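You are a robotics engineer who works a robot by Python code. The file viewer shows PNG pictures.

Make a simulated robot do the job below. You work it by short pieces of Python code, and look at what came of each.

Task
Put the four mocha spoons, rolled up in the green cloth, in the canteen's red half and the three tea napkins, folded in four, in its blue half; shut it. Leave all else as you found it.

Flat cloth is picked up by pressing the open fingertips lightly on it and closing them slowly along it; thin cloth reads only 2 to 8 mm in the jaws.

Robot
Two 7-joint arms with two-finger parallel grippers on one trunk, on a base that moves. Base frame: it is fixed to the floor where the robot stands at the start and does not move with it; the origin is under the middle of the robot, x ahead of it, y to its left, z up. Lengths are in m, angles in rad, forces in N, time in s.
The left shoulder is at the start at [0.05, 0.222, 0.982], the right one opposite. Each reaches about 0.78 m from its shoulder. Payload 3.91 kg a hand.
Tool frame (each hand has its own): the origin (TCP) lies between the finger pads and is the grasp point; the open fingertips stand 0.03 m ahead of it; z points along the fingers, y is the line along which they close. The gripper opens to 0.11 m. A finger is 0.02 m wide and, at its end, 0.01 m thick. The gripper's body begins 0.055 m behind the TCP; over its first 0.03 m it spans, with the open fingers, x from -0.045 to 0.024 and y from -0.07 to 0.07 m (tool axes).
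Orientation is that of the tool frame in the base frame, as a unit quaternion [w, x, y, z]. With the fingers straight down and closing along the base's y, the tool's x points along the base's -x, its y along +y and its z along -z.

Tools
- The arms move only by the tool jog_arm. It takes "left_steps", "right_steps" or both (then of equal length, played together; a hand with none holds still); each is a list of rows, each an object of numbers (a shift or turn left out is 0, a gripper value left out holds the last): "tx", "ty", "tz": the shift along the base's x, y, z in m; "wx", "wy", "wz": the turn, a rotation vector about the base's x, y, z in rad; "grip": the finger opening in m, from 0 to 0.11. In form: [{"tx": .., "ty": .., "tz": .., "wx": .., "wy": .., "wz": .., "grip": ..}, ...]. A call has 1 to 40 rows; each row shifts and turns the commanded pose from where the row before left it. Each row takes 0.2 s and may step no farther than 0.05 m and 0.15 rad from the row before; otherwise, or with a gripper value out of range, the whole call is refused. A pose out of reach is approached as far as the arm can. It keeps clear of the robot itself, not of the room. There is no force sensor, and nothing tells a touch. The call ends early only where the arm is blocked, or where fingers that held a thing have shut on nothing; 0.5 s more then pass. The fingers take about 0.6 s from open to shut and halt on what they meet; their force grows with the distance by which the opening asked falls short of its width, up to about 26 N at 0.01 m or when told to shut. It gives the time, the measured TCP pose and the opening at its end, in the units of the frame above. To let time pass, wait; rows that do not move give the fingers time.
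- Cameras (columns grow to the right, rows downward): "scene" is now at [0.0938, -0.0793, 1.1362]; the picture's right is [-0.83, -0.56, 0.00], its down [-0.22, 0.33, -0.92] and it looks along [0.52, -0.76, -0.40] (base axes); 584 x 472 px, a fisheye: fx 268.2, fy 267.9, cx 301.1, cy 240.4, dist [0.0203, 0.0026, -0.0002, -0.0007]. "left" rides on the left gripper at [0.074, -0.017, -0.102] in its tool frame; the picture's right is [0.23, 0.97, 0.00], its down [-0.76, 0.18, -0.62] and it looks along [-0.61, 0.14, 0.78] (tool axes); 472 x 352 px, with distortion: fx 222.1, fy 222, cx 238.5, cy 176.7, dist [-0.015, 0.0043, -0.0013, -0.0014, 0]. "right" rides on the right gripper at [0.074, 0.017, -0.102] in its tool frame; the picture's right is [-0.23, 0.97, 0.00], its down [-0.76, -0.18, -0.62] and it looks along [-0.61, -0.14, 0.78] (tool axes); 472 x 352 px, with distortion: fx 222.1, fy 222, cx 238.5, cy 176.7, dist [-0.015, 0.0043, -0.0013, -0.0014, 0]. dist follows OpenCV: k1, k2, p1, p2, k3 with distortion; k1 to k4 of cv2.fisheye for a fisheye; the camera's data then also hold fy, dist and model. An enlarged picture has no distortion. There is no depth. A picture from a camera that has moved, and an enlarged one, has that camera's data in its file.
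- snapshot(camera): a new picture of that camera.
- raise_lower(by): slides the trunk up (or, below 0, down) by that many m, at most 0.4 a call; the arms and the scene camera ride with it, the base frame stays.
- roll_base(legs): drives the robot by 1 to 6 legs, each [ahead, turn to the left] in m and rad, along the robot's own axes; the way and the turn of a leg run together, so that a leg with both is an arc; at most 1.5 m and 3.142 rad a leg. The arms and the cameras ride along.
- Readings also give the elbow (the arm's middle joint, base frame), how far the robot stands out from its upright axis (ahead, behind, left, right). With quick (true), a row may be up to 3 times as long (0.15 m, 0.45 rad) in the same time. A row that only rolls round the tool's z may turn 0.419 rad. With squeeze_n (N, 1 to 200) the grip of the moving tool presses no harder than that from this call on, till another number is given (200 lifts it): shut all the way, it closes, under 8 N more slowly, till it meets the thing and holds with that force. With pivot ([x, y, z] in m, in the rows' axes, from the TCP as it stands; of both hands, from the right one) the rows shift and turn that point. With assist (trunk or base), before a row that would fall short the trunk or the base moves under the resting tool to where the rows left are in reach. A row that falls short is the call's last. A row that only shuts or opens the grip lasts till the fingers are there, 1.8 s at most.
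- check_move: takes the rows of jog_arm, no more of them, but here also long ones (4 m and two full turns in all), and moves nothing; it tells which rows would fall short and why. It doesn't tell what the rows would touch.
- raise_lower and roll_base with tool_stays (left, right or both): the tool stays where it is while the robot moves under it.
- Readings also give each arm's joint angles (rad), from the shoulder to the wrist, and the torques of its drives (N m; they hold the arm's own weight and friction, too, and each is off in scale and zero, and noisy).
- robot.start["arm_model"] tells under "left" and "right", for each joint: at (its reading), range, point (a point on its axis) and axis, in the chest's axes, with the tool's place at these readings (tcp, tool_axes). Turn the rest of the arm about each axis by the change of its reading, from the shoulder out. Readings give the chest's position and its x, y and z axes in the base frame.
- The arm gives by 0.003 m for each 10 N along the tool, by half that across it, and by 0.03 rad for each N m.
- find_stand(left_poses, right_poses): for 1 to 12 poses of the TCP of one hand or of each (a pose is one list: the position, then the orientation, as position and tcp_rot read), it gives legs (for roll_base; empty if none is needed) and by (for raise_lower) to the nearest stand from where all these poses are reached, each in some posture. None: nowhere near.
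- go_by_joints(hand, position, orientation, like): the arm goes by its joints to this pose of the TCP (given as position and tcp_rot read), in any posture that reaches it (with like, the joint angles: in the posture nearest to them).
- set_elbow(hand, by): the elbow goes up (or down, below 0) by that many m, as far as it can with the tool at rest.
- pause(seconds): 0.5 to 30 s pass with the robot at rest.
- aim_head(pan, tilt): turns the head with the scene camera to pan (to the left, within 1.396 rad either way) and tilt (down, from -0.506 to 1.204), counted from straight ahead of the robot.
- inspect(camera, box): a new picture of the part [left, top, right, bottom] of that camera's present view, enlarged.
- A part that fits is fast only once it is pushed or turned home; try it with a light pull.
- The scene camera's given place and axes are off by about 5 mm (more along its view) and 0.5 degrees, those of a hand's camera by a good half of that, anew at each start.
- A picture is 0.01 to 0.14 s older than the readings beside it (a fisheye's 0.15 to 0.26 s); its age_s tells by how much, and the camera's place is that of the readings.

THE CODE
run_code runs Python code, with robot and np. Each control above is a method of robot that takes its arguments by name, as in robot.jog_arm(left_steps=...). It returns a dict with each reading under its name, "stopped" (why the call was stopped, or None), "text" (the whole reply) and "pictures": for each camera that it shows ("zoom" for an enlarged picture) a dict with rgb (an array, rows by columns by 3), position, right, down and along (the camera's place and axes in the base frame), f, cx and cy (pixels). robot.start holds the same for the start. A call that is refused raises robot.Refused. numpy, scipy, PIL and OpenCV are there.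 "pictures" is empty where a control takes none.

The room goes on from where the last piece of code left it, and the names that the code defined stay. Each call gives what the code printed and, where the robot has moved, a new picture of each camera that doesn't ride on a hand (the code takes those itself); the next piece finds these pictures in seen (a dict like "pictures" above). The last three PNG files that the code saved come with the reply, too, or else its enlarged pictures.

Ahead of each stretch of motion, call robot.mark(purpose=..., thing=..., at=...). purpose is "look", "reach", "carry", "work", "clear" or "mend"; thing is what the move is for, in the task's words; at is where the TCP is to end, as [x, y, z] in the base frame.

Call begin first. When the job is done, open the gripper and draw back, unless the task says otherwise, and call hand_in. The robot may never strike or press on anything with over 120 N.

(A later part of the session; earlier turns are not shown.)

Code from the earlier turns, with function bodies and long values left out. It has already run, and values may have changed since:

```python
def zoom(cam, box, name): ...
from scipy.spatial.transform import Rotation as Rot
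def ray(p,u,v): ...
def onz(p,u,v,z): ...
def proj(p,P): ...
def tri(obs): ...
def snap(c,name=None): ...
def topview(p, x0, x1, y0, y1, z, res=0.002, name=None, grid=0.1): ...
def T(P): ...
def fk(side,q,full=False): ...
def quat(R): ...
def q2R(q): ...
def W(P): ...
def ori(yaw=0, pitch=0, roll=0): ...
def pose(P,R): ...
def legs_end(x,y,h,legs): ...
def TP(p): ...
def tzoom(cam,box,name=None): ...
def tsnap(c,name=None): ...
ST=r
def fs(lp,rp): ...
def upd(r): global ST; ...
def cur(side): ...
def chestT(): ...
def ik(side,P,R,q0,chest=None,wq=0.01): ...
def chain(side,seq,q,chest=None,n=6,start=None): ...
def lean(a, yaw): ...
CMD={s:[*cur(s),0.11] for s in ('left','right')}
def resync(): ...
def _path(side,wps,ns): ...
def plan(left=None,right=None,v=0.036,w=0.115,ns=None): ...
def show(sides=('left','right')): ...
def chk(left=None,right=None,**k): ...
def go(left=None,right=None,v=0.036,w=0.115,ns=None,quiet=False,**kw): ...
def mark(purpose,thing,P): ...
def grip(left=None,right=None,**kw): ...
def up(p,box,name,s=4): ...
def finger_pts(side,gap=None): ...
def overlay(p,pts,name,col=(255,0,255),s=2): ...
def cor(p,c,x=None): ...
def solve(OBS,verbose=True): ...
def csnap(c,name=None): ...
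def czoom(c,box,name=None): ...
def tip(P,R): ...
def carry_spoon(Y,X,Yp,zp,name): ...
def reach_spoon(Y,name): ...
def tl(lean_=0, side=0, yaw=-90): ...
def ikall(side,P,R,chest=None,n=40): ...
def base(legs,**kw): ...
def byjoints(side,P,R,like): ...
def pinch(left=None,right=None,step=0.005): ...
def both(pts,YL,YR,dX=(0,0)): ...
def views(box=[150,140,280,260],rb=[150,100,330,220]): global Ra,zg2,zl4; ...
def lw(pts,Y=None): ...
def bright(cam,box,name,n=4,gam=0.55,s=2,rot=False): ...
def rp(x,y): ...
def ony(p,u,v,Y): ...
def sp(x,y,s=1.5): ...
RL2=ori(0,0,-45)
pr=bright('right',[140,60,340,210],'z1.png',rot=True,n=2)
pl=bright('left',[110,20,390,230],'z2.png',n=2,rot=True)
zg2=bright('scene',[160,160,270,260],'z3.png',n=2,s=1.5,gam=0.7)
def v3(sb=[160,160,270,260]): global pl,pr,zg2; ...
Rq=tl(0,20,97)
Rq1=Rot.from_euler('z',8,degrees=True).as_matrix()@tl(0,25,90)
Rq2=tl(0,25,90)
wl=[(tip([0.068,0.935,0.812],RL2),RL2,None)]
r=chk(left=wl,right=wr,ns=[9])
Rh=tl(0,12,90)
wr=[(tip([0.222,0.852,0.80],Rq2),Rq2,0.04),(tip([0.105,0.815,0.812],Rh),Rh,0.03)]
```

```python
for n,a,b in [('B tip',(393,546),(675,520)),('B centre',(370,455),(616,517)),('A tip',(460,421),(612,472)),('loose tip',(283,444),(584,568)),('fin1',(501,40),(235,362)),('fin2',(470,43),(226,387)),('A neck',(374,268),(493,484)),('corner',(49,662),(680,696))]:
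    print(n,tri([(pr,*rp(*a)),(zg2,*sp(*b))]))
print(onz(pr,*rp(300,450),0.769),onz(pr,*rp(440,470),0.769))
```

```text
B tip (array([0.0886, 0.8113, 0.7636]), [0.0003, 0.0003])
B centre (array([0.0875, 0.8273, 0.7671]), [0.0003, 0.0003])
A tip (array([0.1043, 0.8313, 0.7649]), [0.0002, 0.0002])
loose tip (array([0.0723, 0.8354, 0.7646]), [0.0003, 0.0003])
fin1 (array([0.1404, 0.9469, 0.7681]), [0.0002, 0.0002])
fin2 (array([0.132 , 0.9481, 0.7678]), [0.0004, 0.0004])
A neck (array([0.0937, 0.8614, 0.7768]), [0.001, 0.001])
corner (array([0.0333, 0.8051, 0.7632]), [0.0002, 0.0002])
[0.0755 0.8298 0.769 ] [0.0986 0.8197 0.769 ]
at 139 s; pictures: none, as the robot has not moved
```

```python
Rb=tl(0,5,90)
go(right=[(tip([0.0885,0.8215,0.785],Rb),Rb,0.031),(tip([0.0875,0.8225,0.7632],Rb),Rb,0.031)],ns=[3,3])
r=grip(right=0.0,squeeze_n=20)
pr=bright('right',[140,60,340,210],'z1.png',rot=True,n=2)
```

```text
!! ["right joints allow a turn about the tool's z of: [3.491, -2.967]"]
t 140.0 rows 6
  right P [0.0877 0.8199 0.7933] dP [0.2 0.  0.2] dR 0.007 gap 0.029 q [ 1.24 -0.13 -1.67  1.35  1.27 -1.35 -0.07] tau [10.67, -3.14, 5.84, 1.97, -0.06, 0.24, -0.02]
  right P [0.0873 0.8203 0.7935] dP [-0.2  0.4  0.4] dR 0.003 gap 0.0053 q [ 1.24 -0.13 -1.67  1.34  1.27 -1.36 -0.07] tau [10.8, -2.03, 6.04, 2.04, -0.09, 0.2, 0.0]
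at 141 s; pictures: scene, z1.png
```

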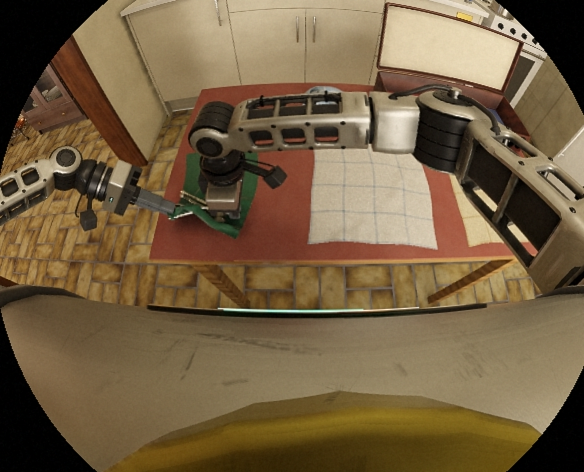

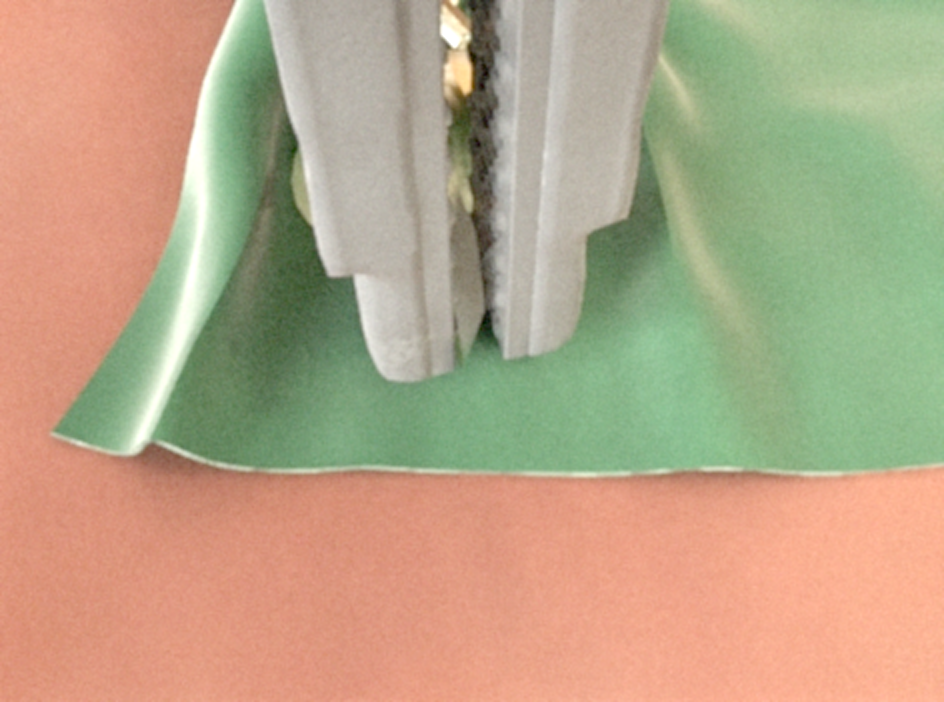

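```python
def dev(s): return (cur(s)[0]-CMD[s][0])*1000
def pull(steps,lim=3.2):
    for d in steps:
        go(right=[(CMD['right'][0]+np.array(d),None,None)],ns=[3],quiet=True)
        print(np.round(CMD['right'][0],3),'devL',np.round(dev('left'),1),'devR',np.round(dev('right'),1),'gaps',ST['left_finger_gap'],ST['right_finger_gap'])
        if abs(dev('right')[1])>lim: print('tight'); return False
    return True
pull([[0.001,-0.014,0.016],[0.001,-0.018,0.004]])
v3([150,150,280,260])
```

```text
!! ["right joints allow a turn about the tool's z of: [3.665, -2.967]"]
[0.088 0.806 0.809] devL [ 0.2 -0.2  0.8] devR [-0.2  0.9  0.2] gaps 0.0018 0.0049
  !! ["right joints allow a turn about the tool's z of: [3.491, -2.967]"]
[0.089 0.788 0.813] devL [ 0.2 -0.1  0.7] devR [0.4 1.1 0. ] gaps 0.0018 0.0049
at 144 s; pictures: scene, z1.png, z2.png, z3.png
```

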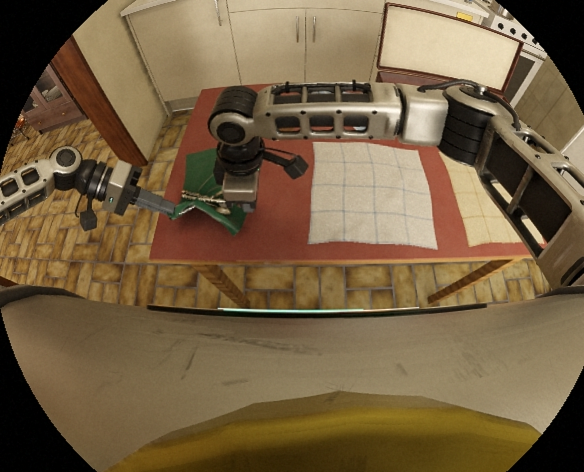

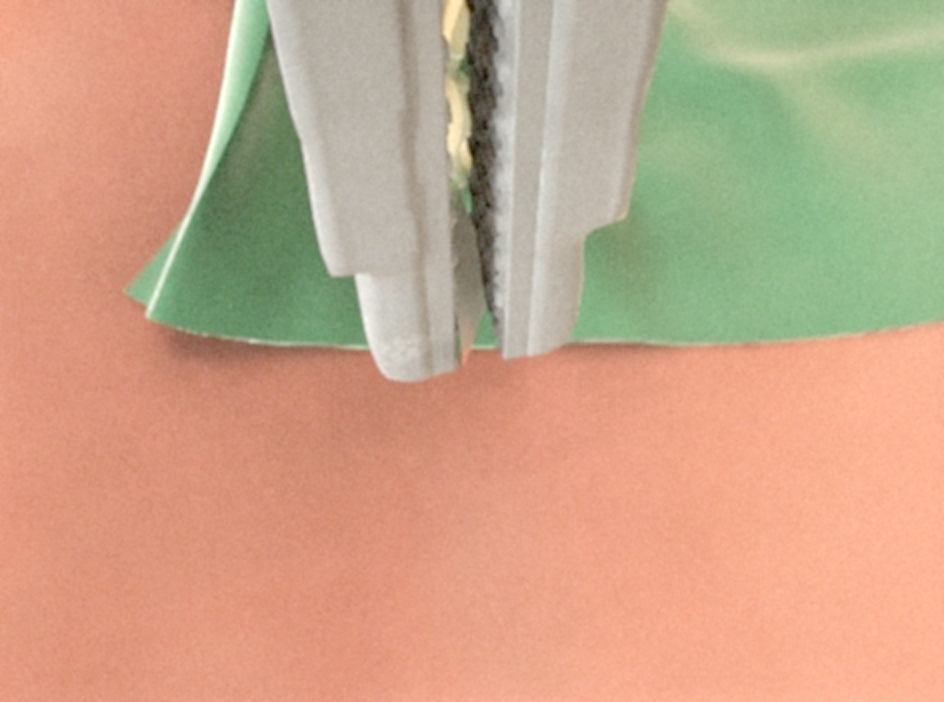

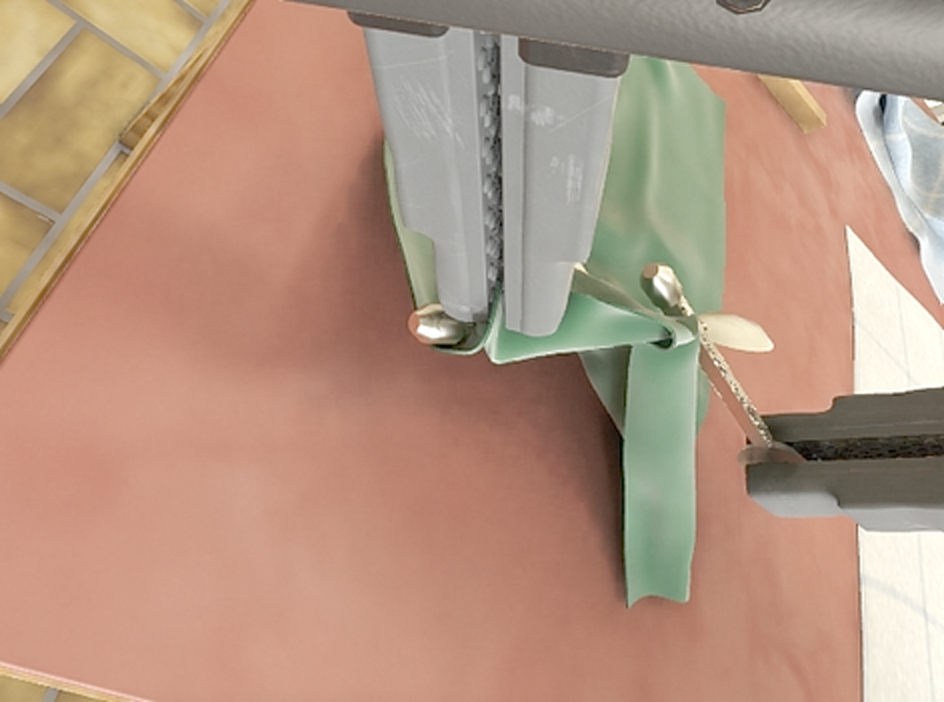

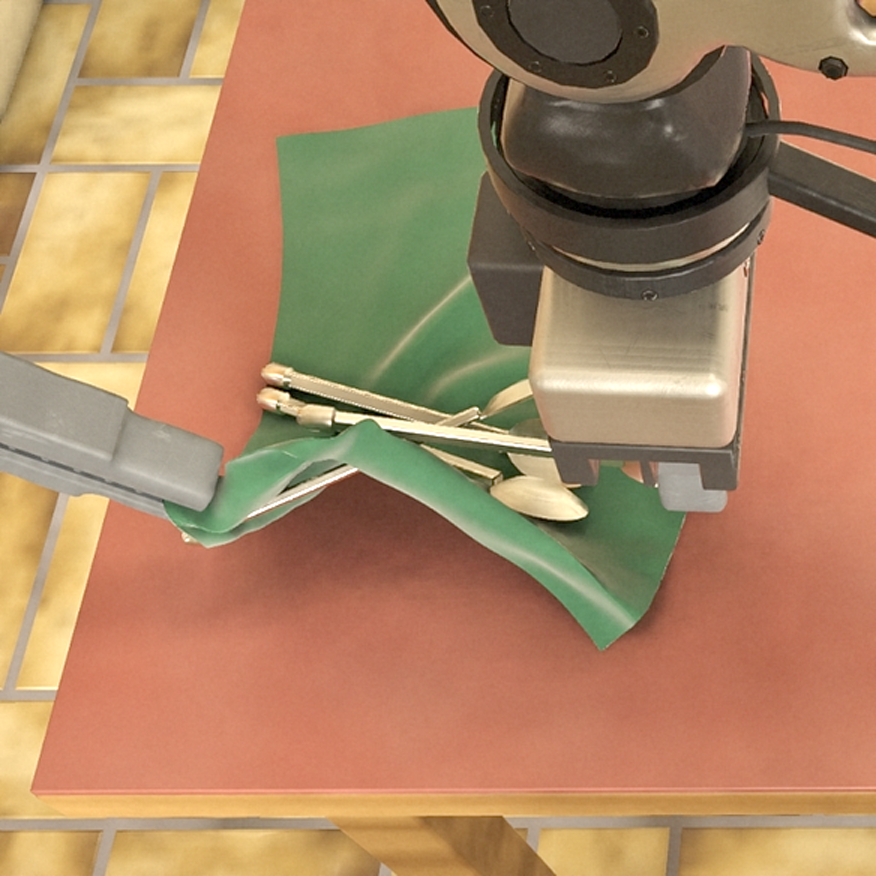

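```python
pull([[0.004,-0.018,0.003],[0.004,-0.018,0.002]])
v3([150,150,280,260])
```

```text
!! ["right joints allow a turn about the tool's z of: [3.665, -2.967]"]
[0.094 0.77  0.816] devL [0.1 0.  0.4] devR [-0.4  0.7  0.5] gaps 0.0018 0.0049
  !! ["right joints allow a turn about the tool's z of: [3.491, -2.967]"]
[0.098 0.752 0.818] devL [0.2 0.1 0.7] devR [-0.2  0.7  0.6] gaps 0.0018 0.0049
at 146 s; pictures: scene, z1.png, z2.png, z3.png
```

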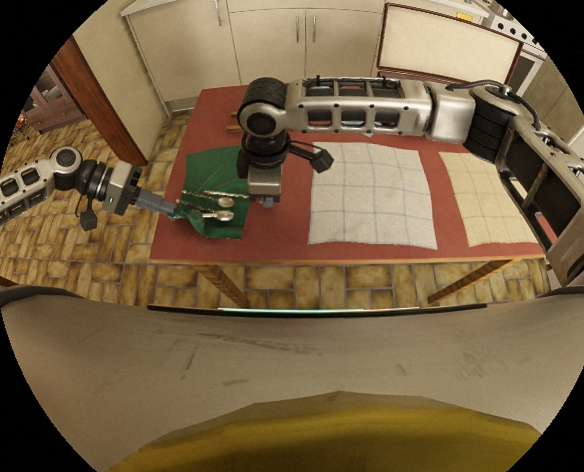

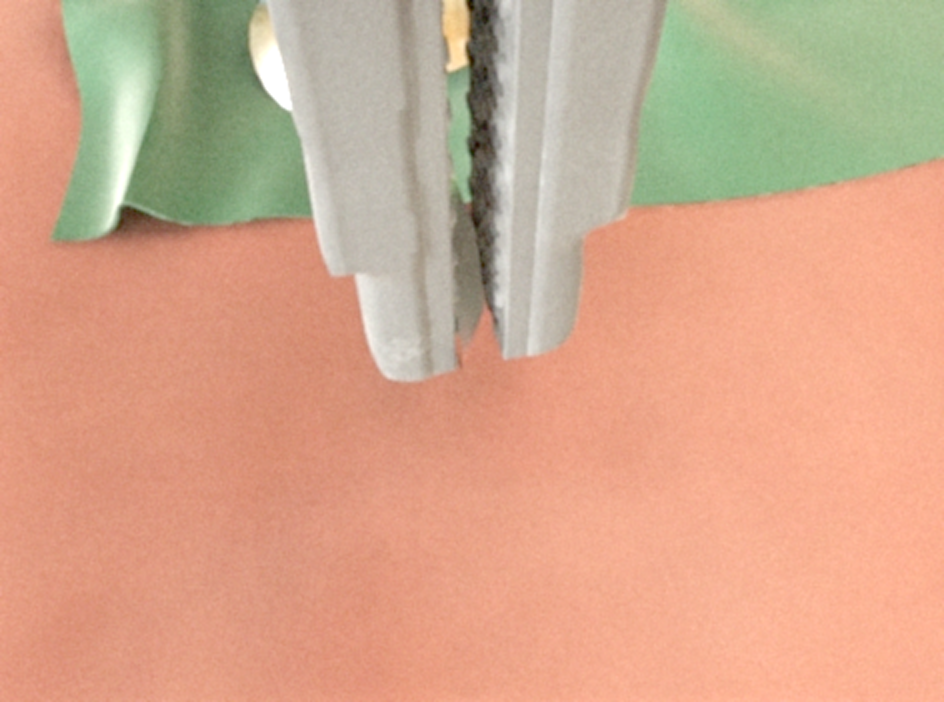

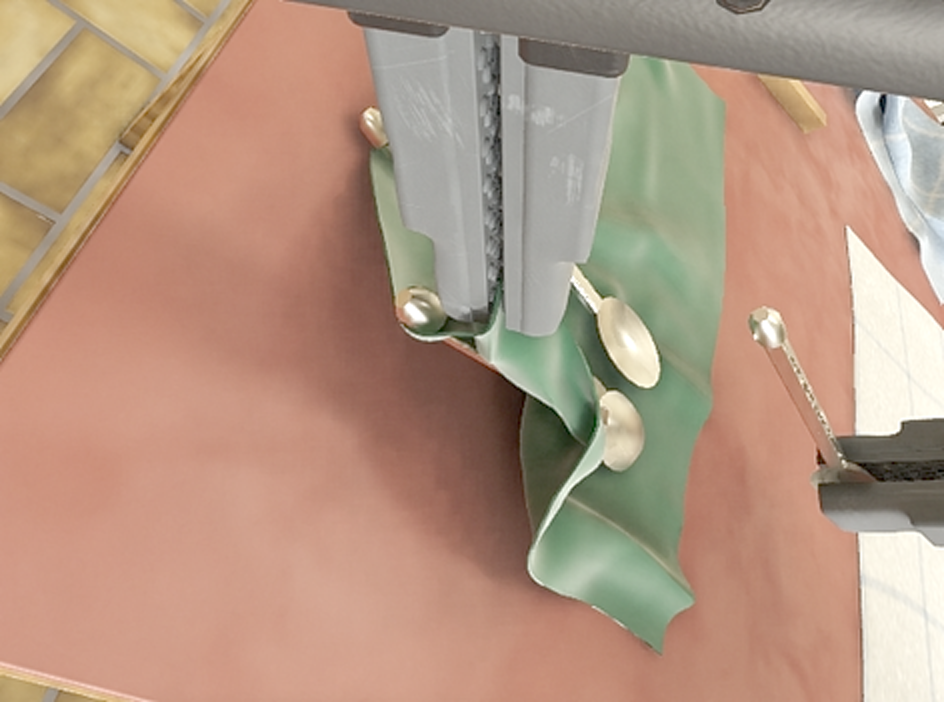

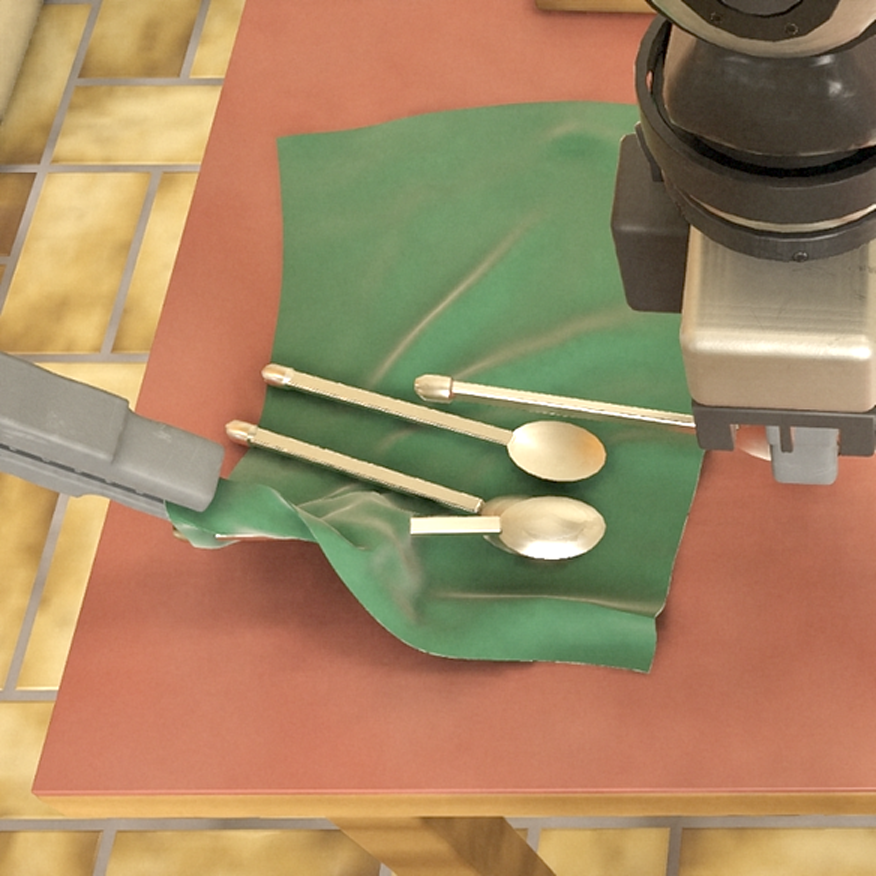

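```python
fin=tri([(zg2,*sp(430,388)),(pl,*rp(767,329))]); print('finial',fin)
neck=ony(pl,*rp(838,463),0.772); print(neck, CMD['right'][0]+CMD['right'][1]@[0,0,0.03])
for uv in [(278,137),(420,112),(560,100),(277,330),(700,460),(650,672)]: print(onz(zg2,*sp(*uv),0.7615))
for n,a,b in [('A bowl',(552,527),(622,430)),('A fin',(180,537),(420,312)),('L1 bowl',(557,450),(628,342))]: print(n,tri([(zg2,*sp(*a)),(pl,*rp(*b))]))
qR=np.array(ST['right_joint angles'])
for X in (0.20,0.21):
  for sd in (5,0,-5):
    for ln in (0,10):
        R=tl(ln,sd,90); q,e,er,el=ik('right',tip([X,0.822,0.765],R),R,qR); print(X,sd,ln,np.round(q,2),round(e,4))
```

```text
finial (array([0.0928, 0.8646, 0.8292]), [0.0009, 0.0009])
[0.0962 0.772  0.8009] [0.0975 0.7545 0.7882]
[0.2575 0.9728 0.7615]
[0.2703 0.9194 0.7615]
[0.2765 0.8652 0.7615]
[0.166  0.9552 0.7615]
[0.1107 0.7963 0.7615]
[0.0296 0.806  0.7615]
A bowl (array([0.0809, 0.8429, 0.7672]), [0.0002, 0.0002])
A fin (array([0.0574, 0.9462, 0.8026]), [0.0004, 0.0004])
L1 bowl (array([0.1109, 0.8449, 0.7667]), [0.0005, 0.0005])
0.2 5 0 [ 1.27 -0.3  -1.6   0.72  1.38 -1.32 -0.54] 0.0
0.2 5 10 [ 1.29 -0.21 -1.69  0.99  1.23 -1.24 -0.31] 0.0
0.2 0 0 [ 1.26 -0.38 -1.57  0.6   1.31 -1.39 -0.57] 0.0015
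0.2 0 10 [ 1.3  -0.29 -1.71  0.88  1.23 -1.3  -0.33] 0.0
0.2 -5 0 [ 1.25 -0.38 -1.57  0.64  1.25 -1.44 -0.52] 0.0098
0.2 -5 10 [ 1.28 -0.38 -1.69  0.75  1.19 -1.38 -0.37] 0.0
0.21 5 0 [ 1.27 -0.34 -1.59  0.62  1.38 -1.32 -0.6 ] 0.0
0.21 5 10 [ 1.29 -0.23 -1.68  0.92  1.24 -1.23 -0.36] 0.0
0.21 0 0 [ 1.26 -0.38 -1.57  0.58  1.32 -1.37 -0.59] 0.0047
0.21 0 10 [ 1.3  -0.31 -1.7   0.81  1.24 -1.29 -0.37] 0.0
0.21 -5 0 [ 1.26 -0.38 -1.57  0.62  1.26 -1.42 -0.55] 0.0128
0.21 -5 10 [ 1.23 -0.38 -1.57  0.71  1.07 -1.41 -0.42] 0.0023
at 146 s; pictures: none, as the robot has not moved
```

```python
def Rax(ax,a): return Rot.from_euler(ax,a,degrees=True).as_matrix()
Rn=Rax('z',3.6)@Rax('y',-15)@Rax('x',-12)@CMD['right'][1]
tB=np.array([0.2235,0.824,0.768])
wr=[(tip([0.16,0.795,0.805],Rax('y',-8)@Rb),Rax('y',-8)@Rb,None),(tip(tB+[-0.003,0,0.018],Rn),Rn,None),(tip(tB,Rn),Rn,None)]
r=chk(right=wr,ns=[3,3,3])
mark('mend',"mocha spoon (lay it on the green cloth anew)",wr[-1][0])
if 'every row' in r['text']:
    go(right=wr,ns=[3,3,3]); grip(right=0.018)
    mark('mend',"second mocha spoon threaded through the flap",tip([0.081,0.838,0.7635],Rb))
    go(right=[(tip(tB+[-0.008,0,0.028],Rn),Rn,0.022),(tip([0.10,0.825,0.805],Rh),Rh,0.031)],ns=[3,5])
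    v3([150,140,280,260])
```

```text
9 rows: right hand would fall short: row 8 (row 8: joint 2 at its end (1 is at the shoulder); short by 0.003 m and 0.0 rad; the last pose is in reach with the trunk moved by -0.05 m; with assist the robot looks for a place from which the rows are in reach)
at 146 s; pictures: scene
```

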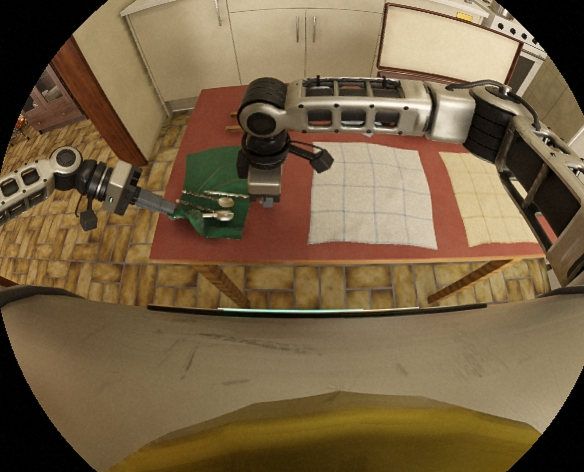

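```python
Rn=Rax('z',3.6)@Rax('y',-19)@Rax('x',-8)@CMD['right'][1]
tB=np.array([0.2235,0.824,0.7685])
wr=[(tip([0.16,0.795,0.805],Rax('y',-10)@Rb),Rax('y',-10)@Rb,None),(tip(tB+[-0.003,0,0.018],Rn),Rn,None),(tip(tB,Rn),Rn,None)]
r=chk(right=wr,ns=[3,3,3])
mark('mend',"mocha spoon (lay it on the green cloth anew)",wr[-1][0])
if 'every row' in r['text']:
    go(right=wr,ns=[3,3,3]); grip(right=0.018)
    mark('mend',"second mocha spoon threaded through the flap",tip([0.081,0.838,0.7635],Rb))
    go(right=[(tip(tB+[-0.010,0,0.028],Rn),Rn,0.022),(tip([0.095,0.828,0.80],Rh),Rh,0.031)],ns=[3,5])
    v3([150,140,280,260])
```

```text
9 rows: every row is in reach
  !! ["right joints allow a turn about the tool's z of: [3.491, -2.618]"]
t 148.1 rows 9
  right P [0.2136 0.8257 0.7975] dP [-0.1  0.7  0.7] dR 0.003 gap 0.0049 q [ 1.3  -0.32 -1.74  0.88  1.08 -1.27 -0.3 ] tau [11.83, -2.7, 4.5, 0.99, -0.46, 0.21, -0.02]
  right P [0.2134 0.8257 0.7974] dP [-0.2  0.8  0.6] dR 0.005 gap 0.0178 q [ 1.3  -0.32 -1.74  0.88  1.08 -1.27 -0.3 ] tau [12.19, -2.66, 4.72, 1.11, -0.36, 0.09, -0.01]
  !! ["right joints allow a turn about the tool's z of: [3.491, -2.967]"]
t 150.9 rows 8
  right P [0.0943 0.8221 0.8303] dP [-0.7  0.3  1. ] dR 0.005 gap 0.0308 q [ 1.27 -0.05 -1.6   1.45  1.28 -1.31 -0.06] tau [11.63, -2.45, 6.38, 1.57, 0.08, 0.16, -0.06]
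at 151 s; pictures: scene, z1.png, z2.png, z3.png
```

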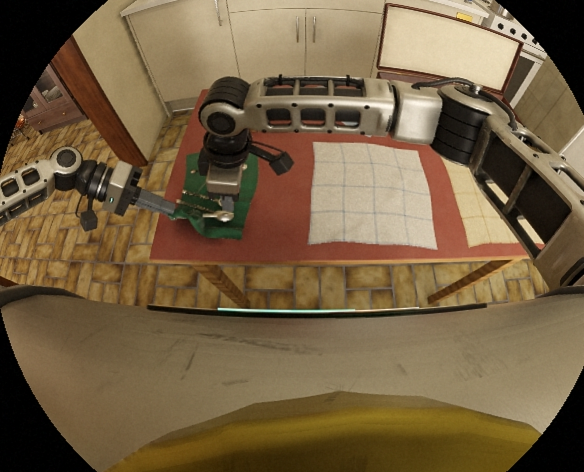

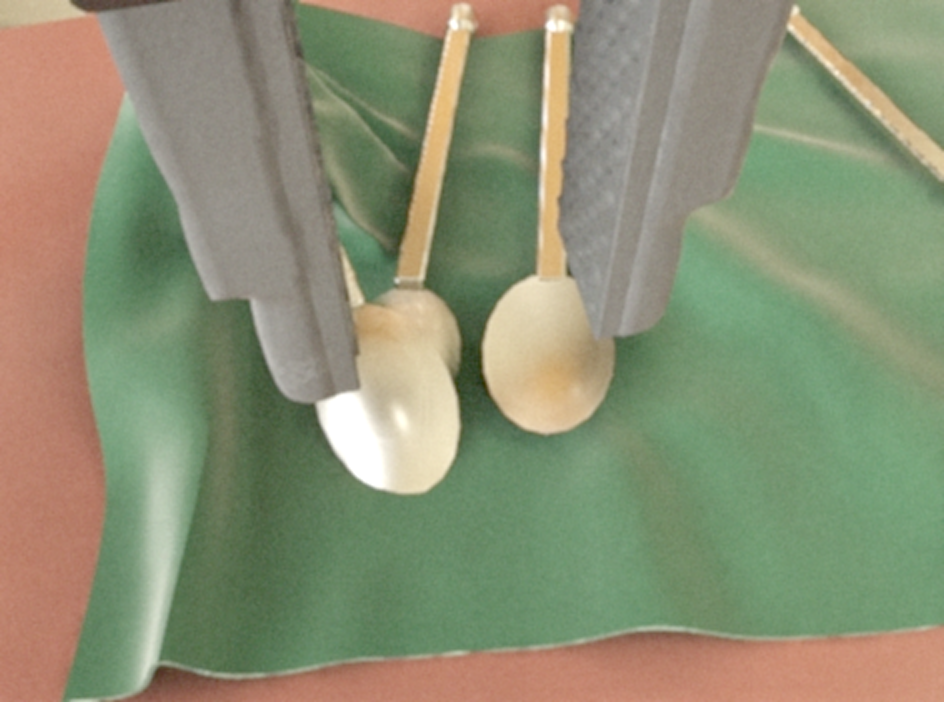

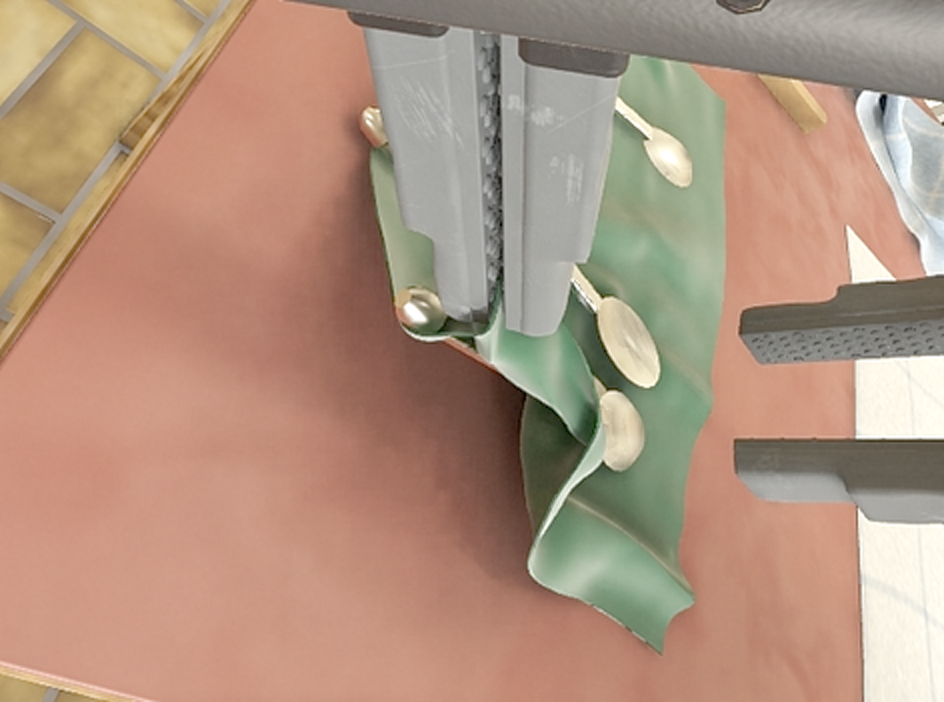

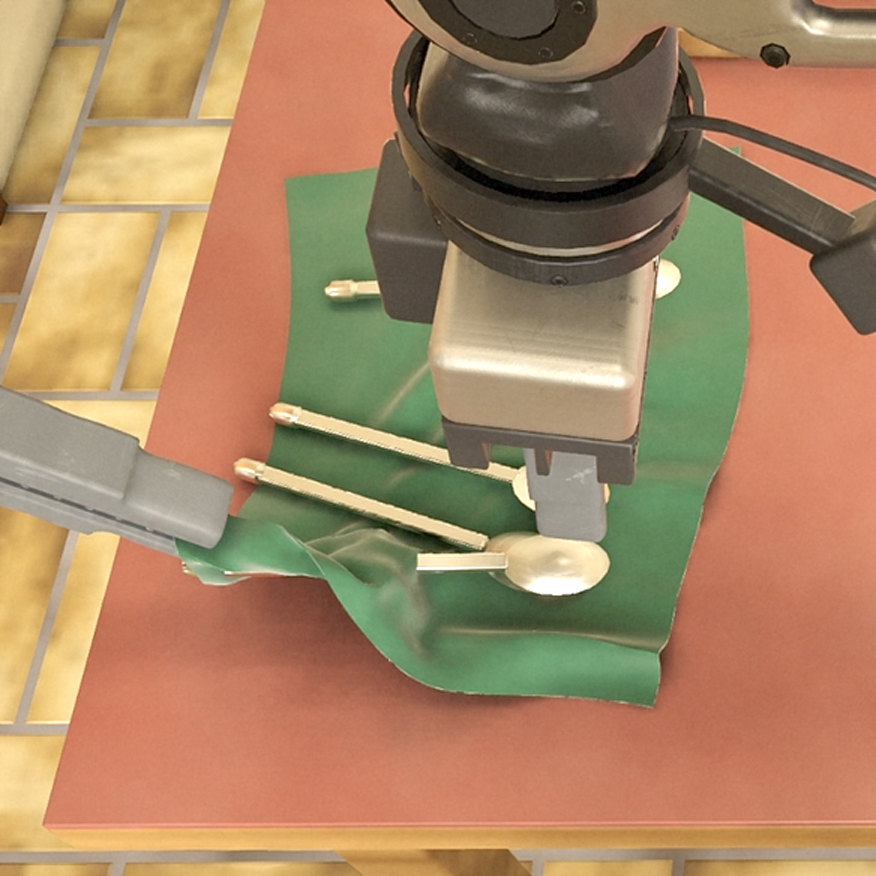

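```python
nk=tri([(zg2,*sp(505,561)),(pr,*rp(357,303))]); print('neck',nk, 'bowl tip',tri([(zg2,*sp(609,564)),(pr,*rp(412,492))]),'L2 neck',tri([(zg2,*sp(487,541)),(pr,*rp(410,281))]))
print('B',onz(zg2,*sp(327,290),0.766),onz(zg2,*sp(680,277),0.766), 'far R corner',onz(zg2,*sp(740,147),0.762))
fn=np.array([0.0574,0.9462,0.8026]); ax=(fn-nk[0])/np.linalg.norm(fn-nk[0]); print(ax)
gp=nk[0]+ax*0.010
Ra_=Rax('z',np.degrees(np.arctan2(-ax[0],ax[1])))@tl(0,np.degrees(np.arcsin(ax[2])),90)
tA=gp+Ra_@[0,0,0.0035]; print(gp,tA)
go(right=[(tip(tA-Ra_@[0,0,0.016],Ra_),Ra_,0.017),(tip(tA,Ra_),Ra_,0.017)],ns=[3,3])
v3([150,140,280,260])
```

```text
neck (array([0.0785, 0.8588, 0.7734]), [0.0008, 0.0008]) bowl tip (array([0.0821, 0.8257, 0.7637]), [0.0001, 0.0001]) L2 neck (array([0.0895, 0.8681, 0.7673]), [0.0003, 0.0003])
B [0.1984 0.9437 0.766 ] [0.2045 0.8117 0.766 ] far R corner [0.2728 0.7946 0.762 ]
[-0.2234  0.9246  0.3086]
[0.0763 0.8681 0.7765] [0.076  0.8691 0.7732]
  !! ["right joints allow a turn about the tool's z of: [3.665, -2.618]"]
t 152.5 rows 6
  right P [0.0783 0.8605 0.8018] dP [0.1 0.4 0.1] dR 0.004 gap 0.0175 q [ 1.18 -0.13 -1.6   1.32  1.3  -1.2  -0.36] tau [10.57, -3.67, 6.07, 2.05, 0.03, 0.4, -0.04]
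at 153 s; pictures: scene, z1.png, z2.png, z3.png
```

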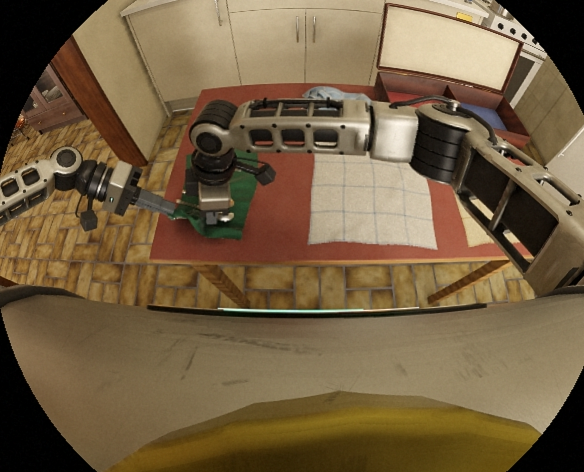

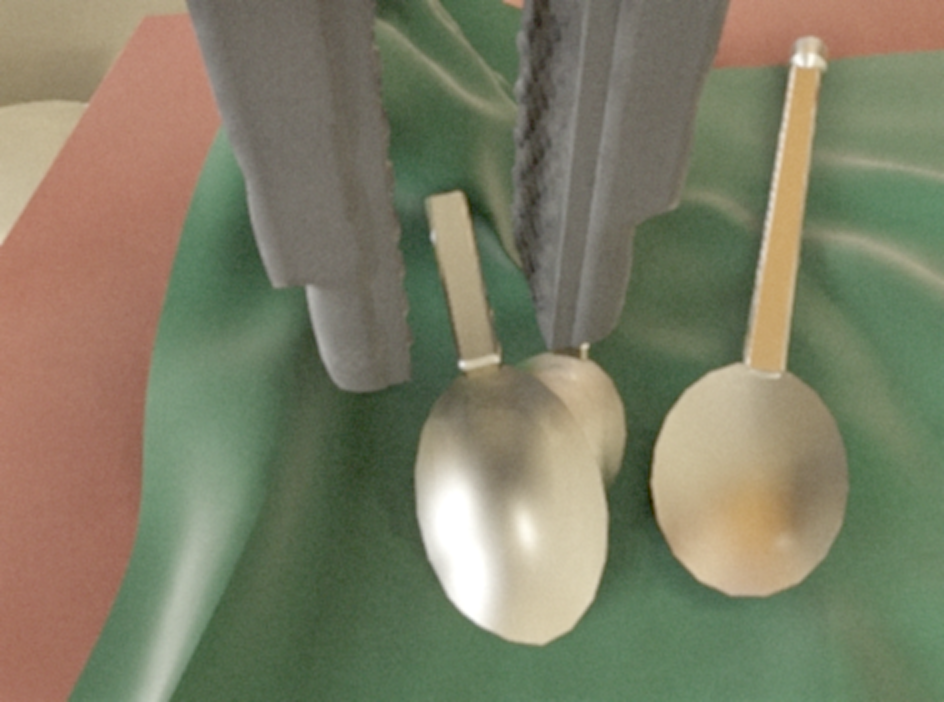

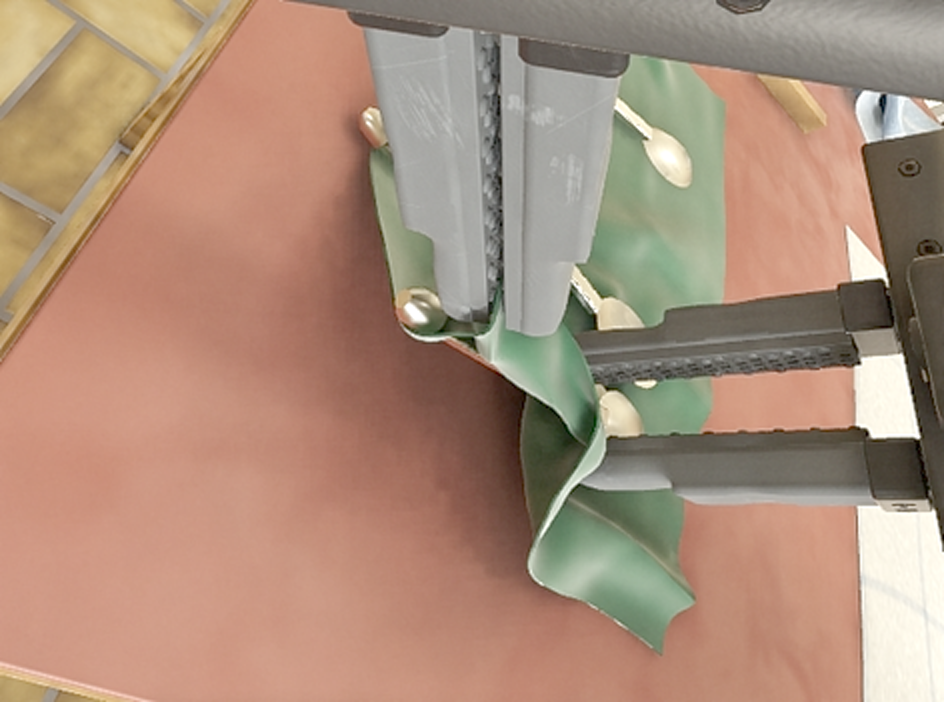

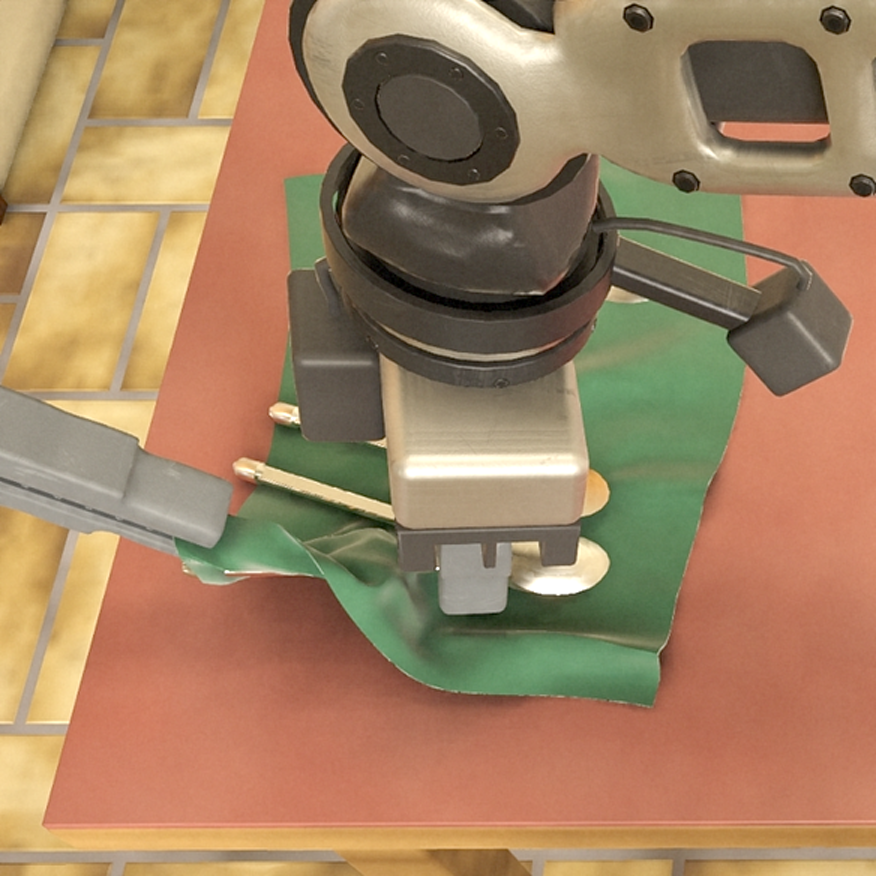

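```python
r=grip(right=0.0)
if 0.003<r['right_finger_gap']<0.008:
    pull([[0.004,-0.018,0.010],[0.005,-0.024,0.002],[0.005,-0.024,0.001],[0.005,-0.024,0.001]])
v3([150,140,280,260])
```

```text
right P [0.0784 0.8605 0.802 ] dP [0.2 0.4 0.3] dR 0.004 gap 0.0049 q [ 1.18 -0.13 -1.6   1.32  1.3  -1.2  -0.36] tau [11.01, -3.12, 5.93, 2.55, 0.09, 0.3, 0.0]
  !! ["right joints allow a turn about the tool's z of: [3.84, -2.618]"]
[0.082 0.842 0.812] devL [ 0.1 -0.4  0.7] devR [0.6 0.4 0.5] gaps 0.0018 0.0049
  !! ["right joints allow a turn about the tool's z of: [3.84, -2.618]"]
[0.087 0.818 0.814] devL [ 0.1 -0.3  0.7] devR [-0.1  0.3  0.7] gaps 0.0018 0.0049
  !! ["right joints allow a turn about the tool's z of: [3.84, -2.618]"]
[0.092 0.794 0.815] devL [ 0.1 -0.3  0.6] devR [ 0.5  0.3 -0. ] gaps 0.0018 0.0049
  !! ["right joints allow a turn about the tool's z of: [3.84, -2.618]"]
[0.097 0.77  0.816] devL [0.1 0.1 0.7] devR [-0.3  0.9  1. ] gaps 0.0018 0.0049
at 158 s; pictures: scene, z1.png, z2.png, z3.png
```

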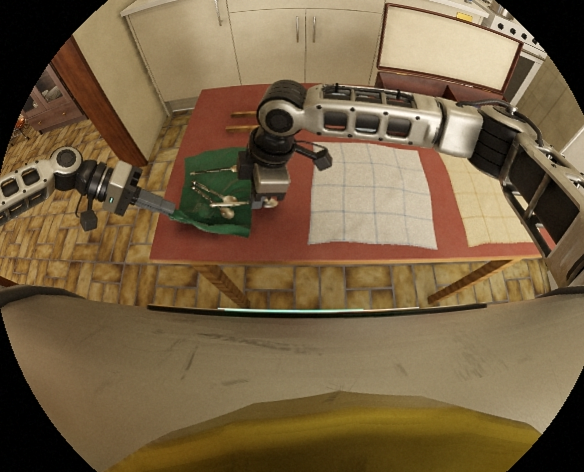

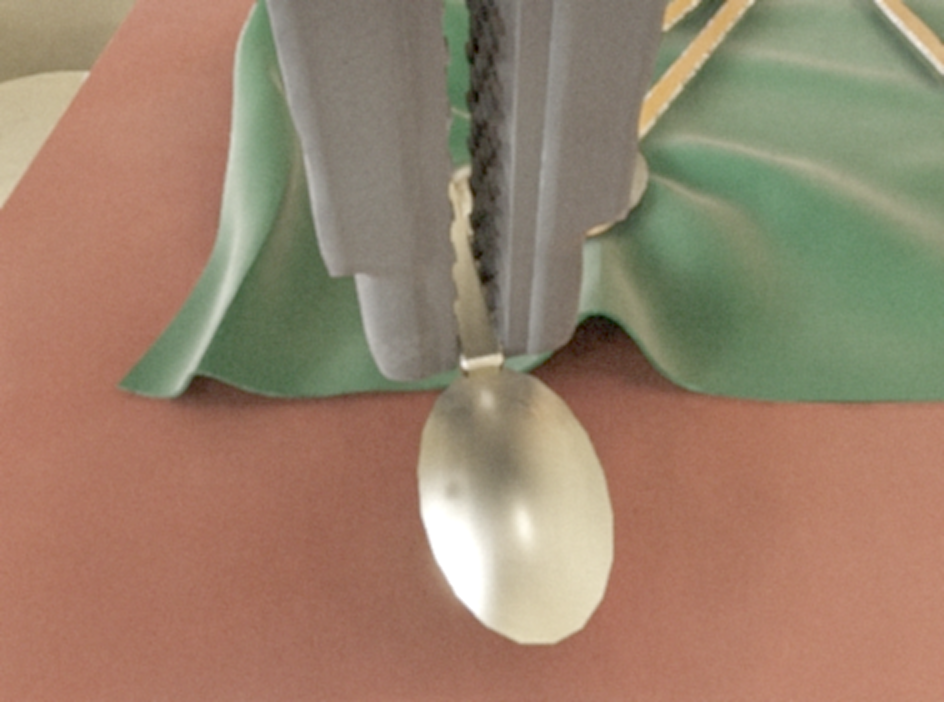

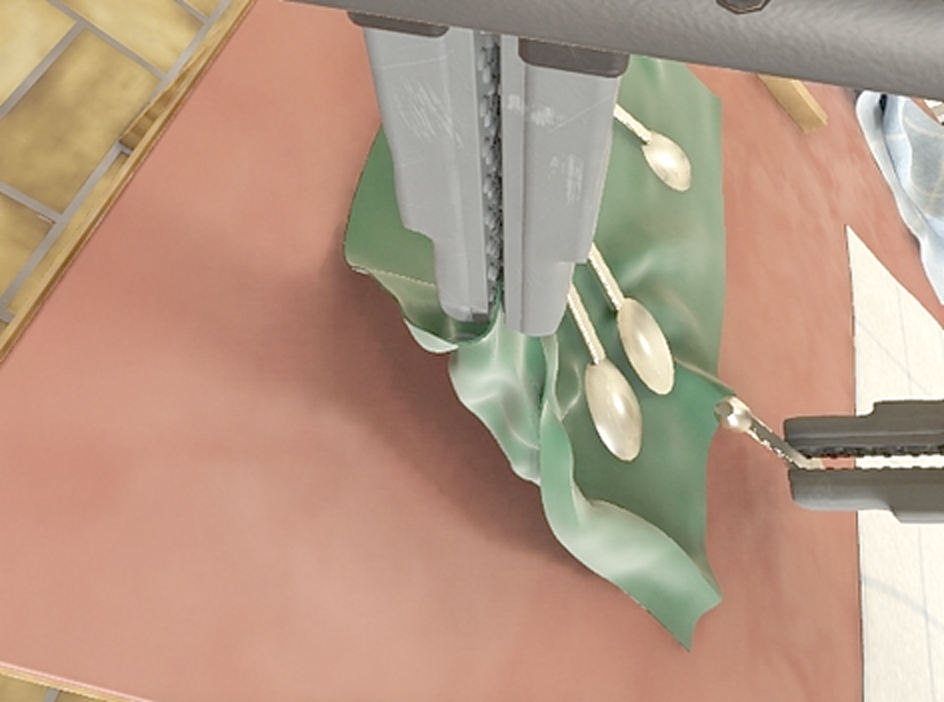

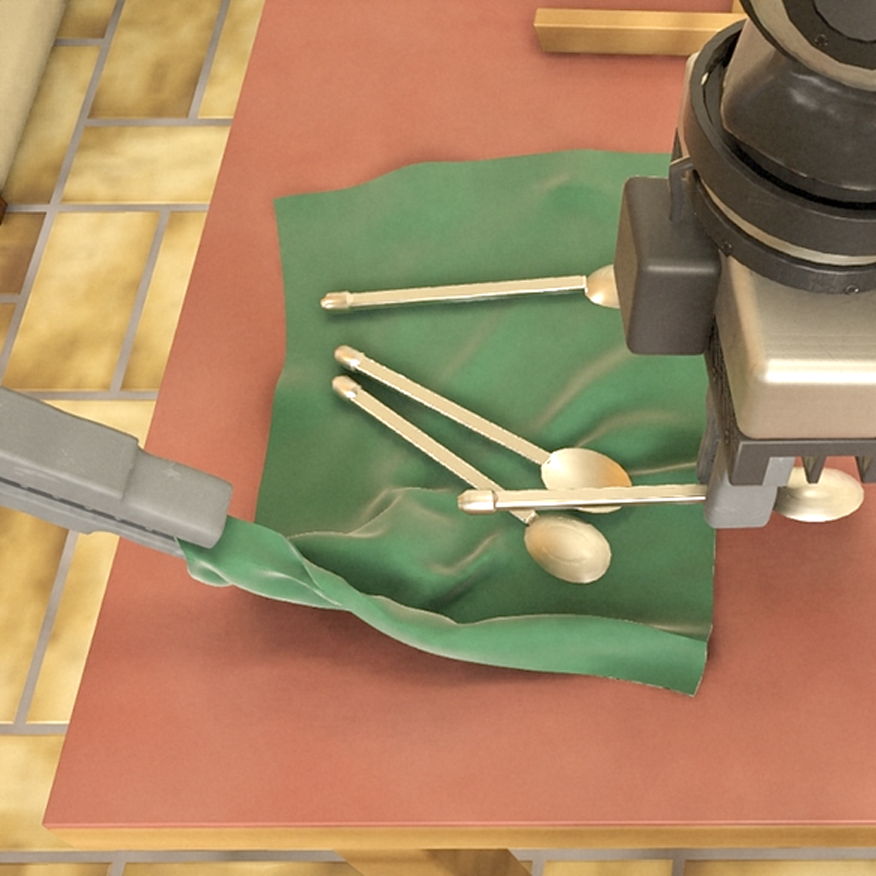

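```python
Rl1=tl(0,-42); Rl2=tl(25,-35)
wl=[(tip([0.035,0.94,0.808],Rl1),Rl1,None),(tip([0.004,0.944,0.782],Rl2),Rl2,None)]
Rn=Rax('z',-6)@Rax('y',-18)@Rax('x',-10)@CMD['right'][1]
wr=[(tip([0.14,0.81,0.80],Rax('y',-8)@Ra_),Rax('y',-8)@Ra_,None),(tip([0.178,0.848,0.795],Rn),Rn,None)]
r=chk(left=wl,right=wr)
mark('mend',"green cloth (flatten its near end)",wl[-1][0])
if 'every row' in r['text']:
    go(left=wl,right=wr); v3([150,140,280,270])
```

```text
19 rows: every row is in reach
  !! ["left joints allow a turn about the tool's z of: [1.396, -4.712]", "right joints allow a turn about the tool's z of: [3.491, -2.793]"]
t 161.9 rows 19
  left P [-0.0061  0.9611  0.8048] dP [ 0.3 -0.1  0.5] dR 0.004 gap 0.0018 q [ 1.36  1.75 -2.16  2.26  1.77 -0.34 -1.66] tau [3.23, 1.05, 2.76, 1.57, 0.29, 0.55, -0.04]
  right P [0.1701 0.8452 0.8243] dP [-0.4  0.3  0.4] dR 0.002 gap 0.0049 q [ 1.33 -0.23 -1.68  1.13  1.14 -1.28 -0.28] tau [12.18, -1.72, 5.61, 1.63, -0.3, 0.18, 0.0]
at 162 s; pictures: scene, z1.png, z2.png, z3.png
```

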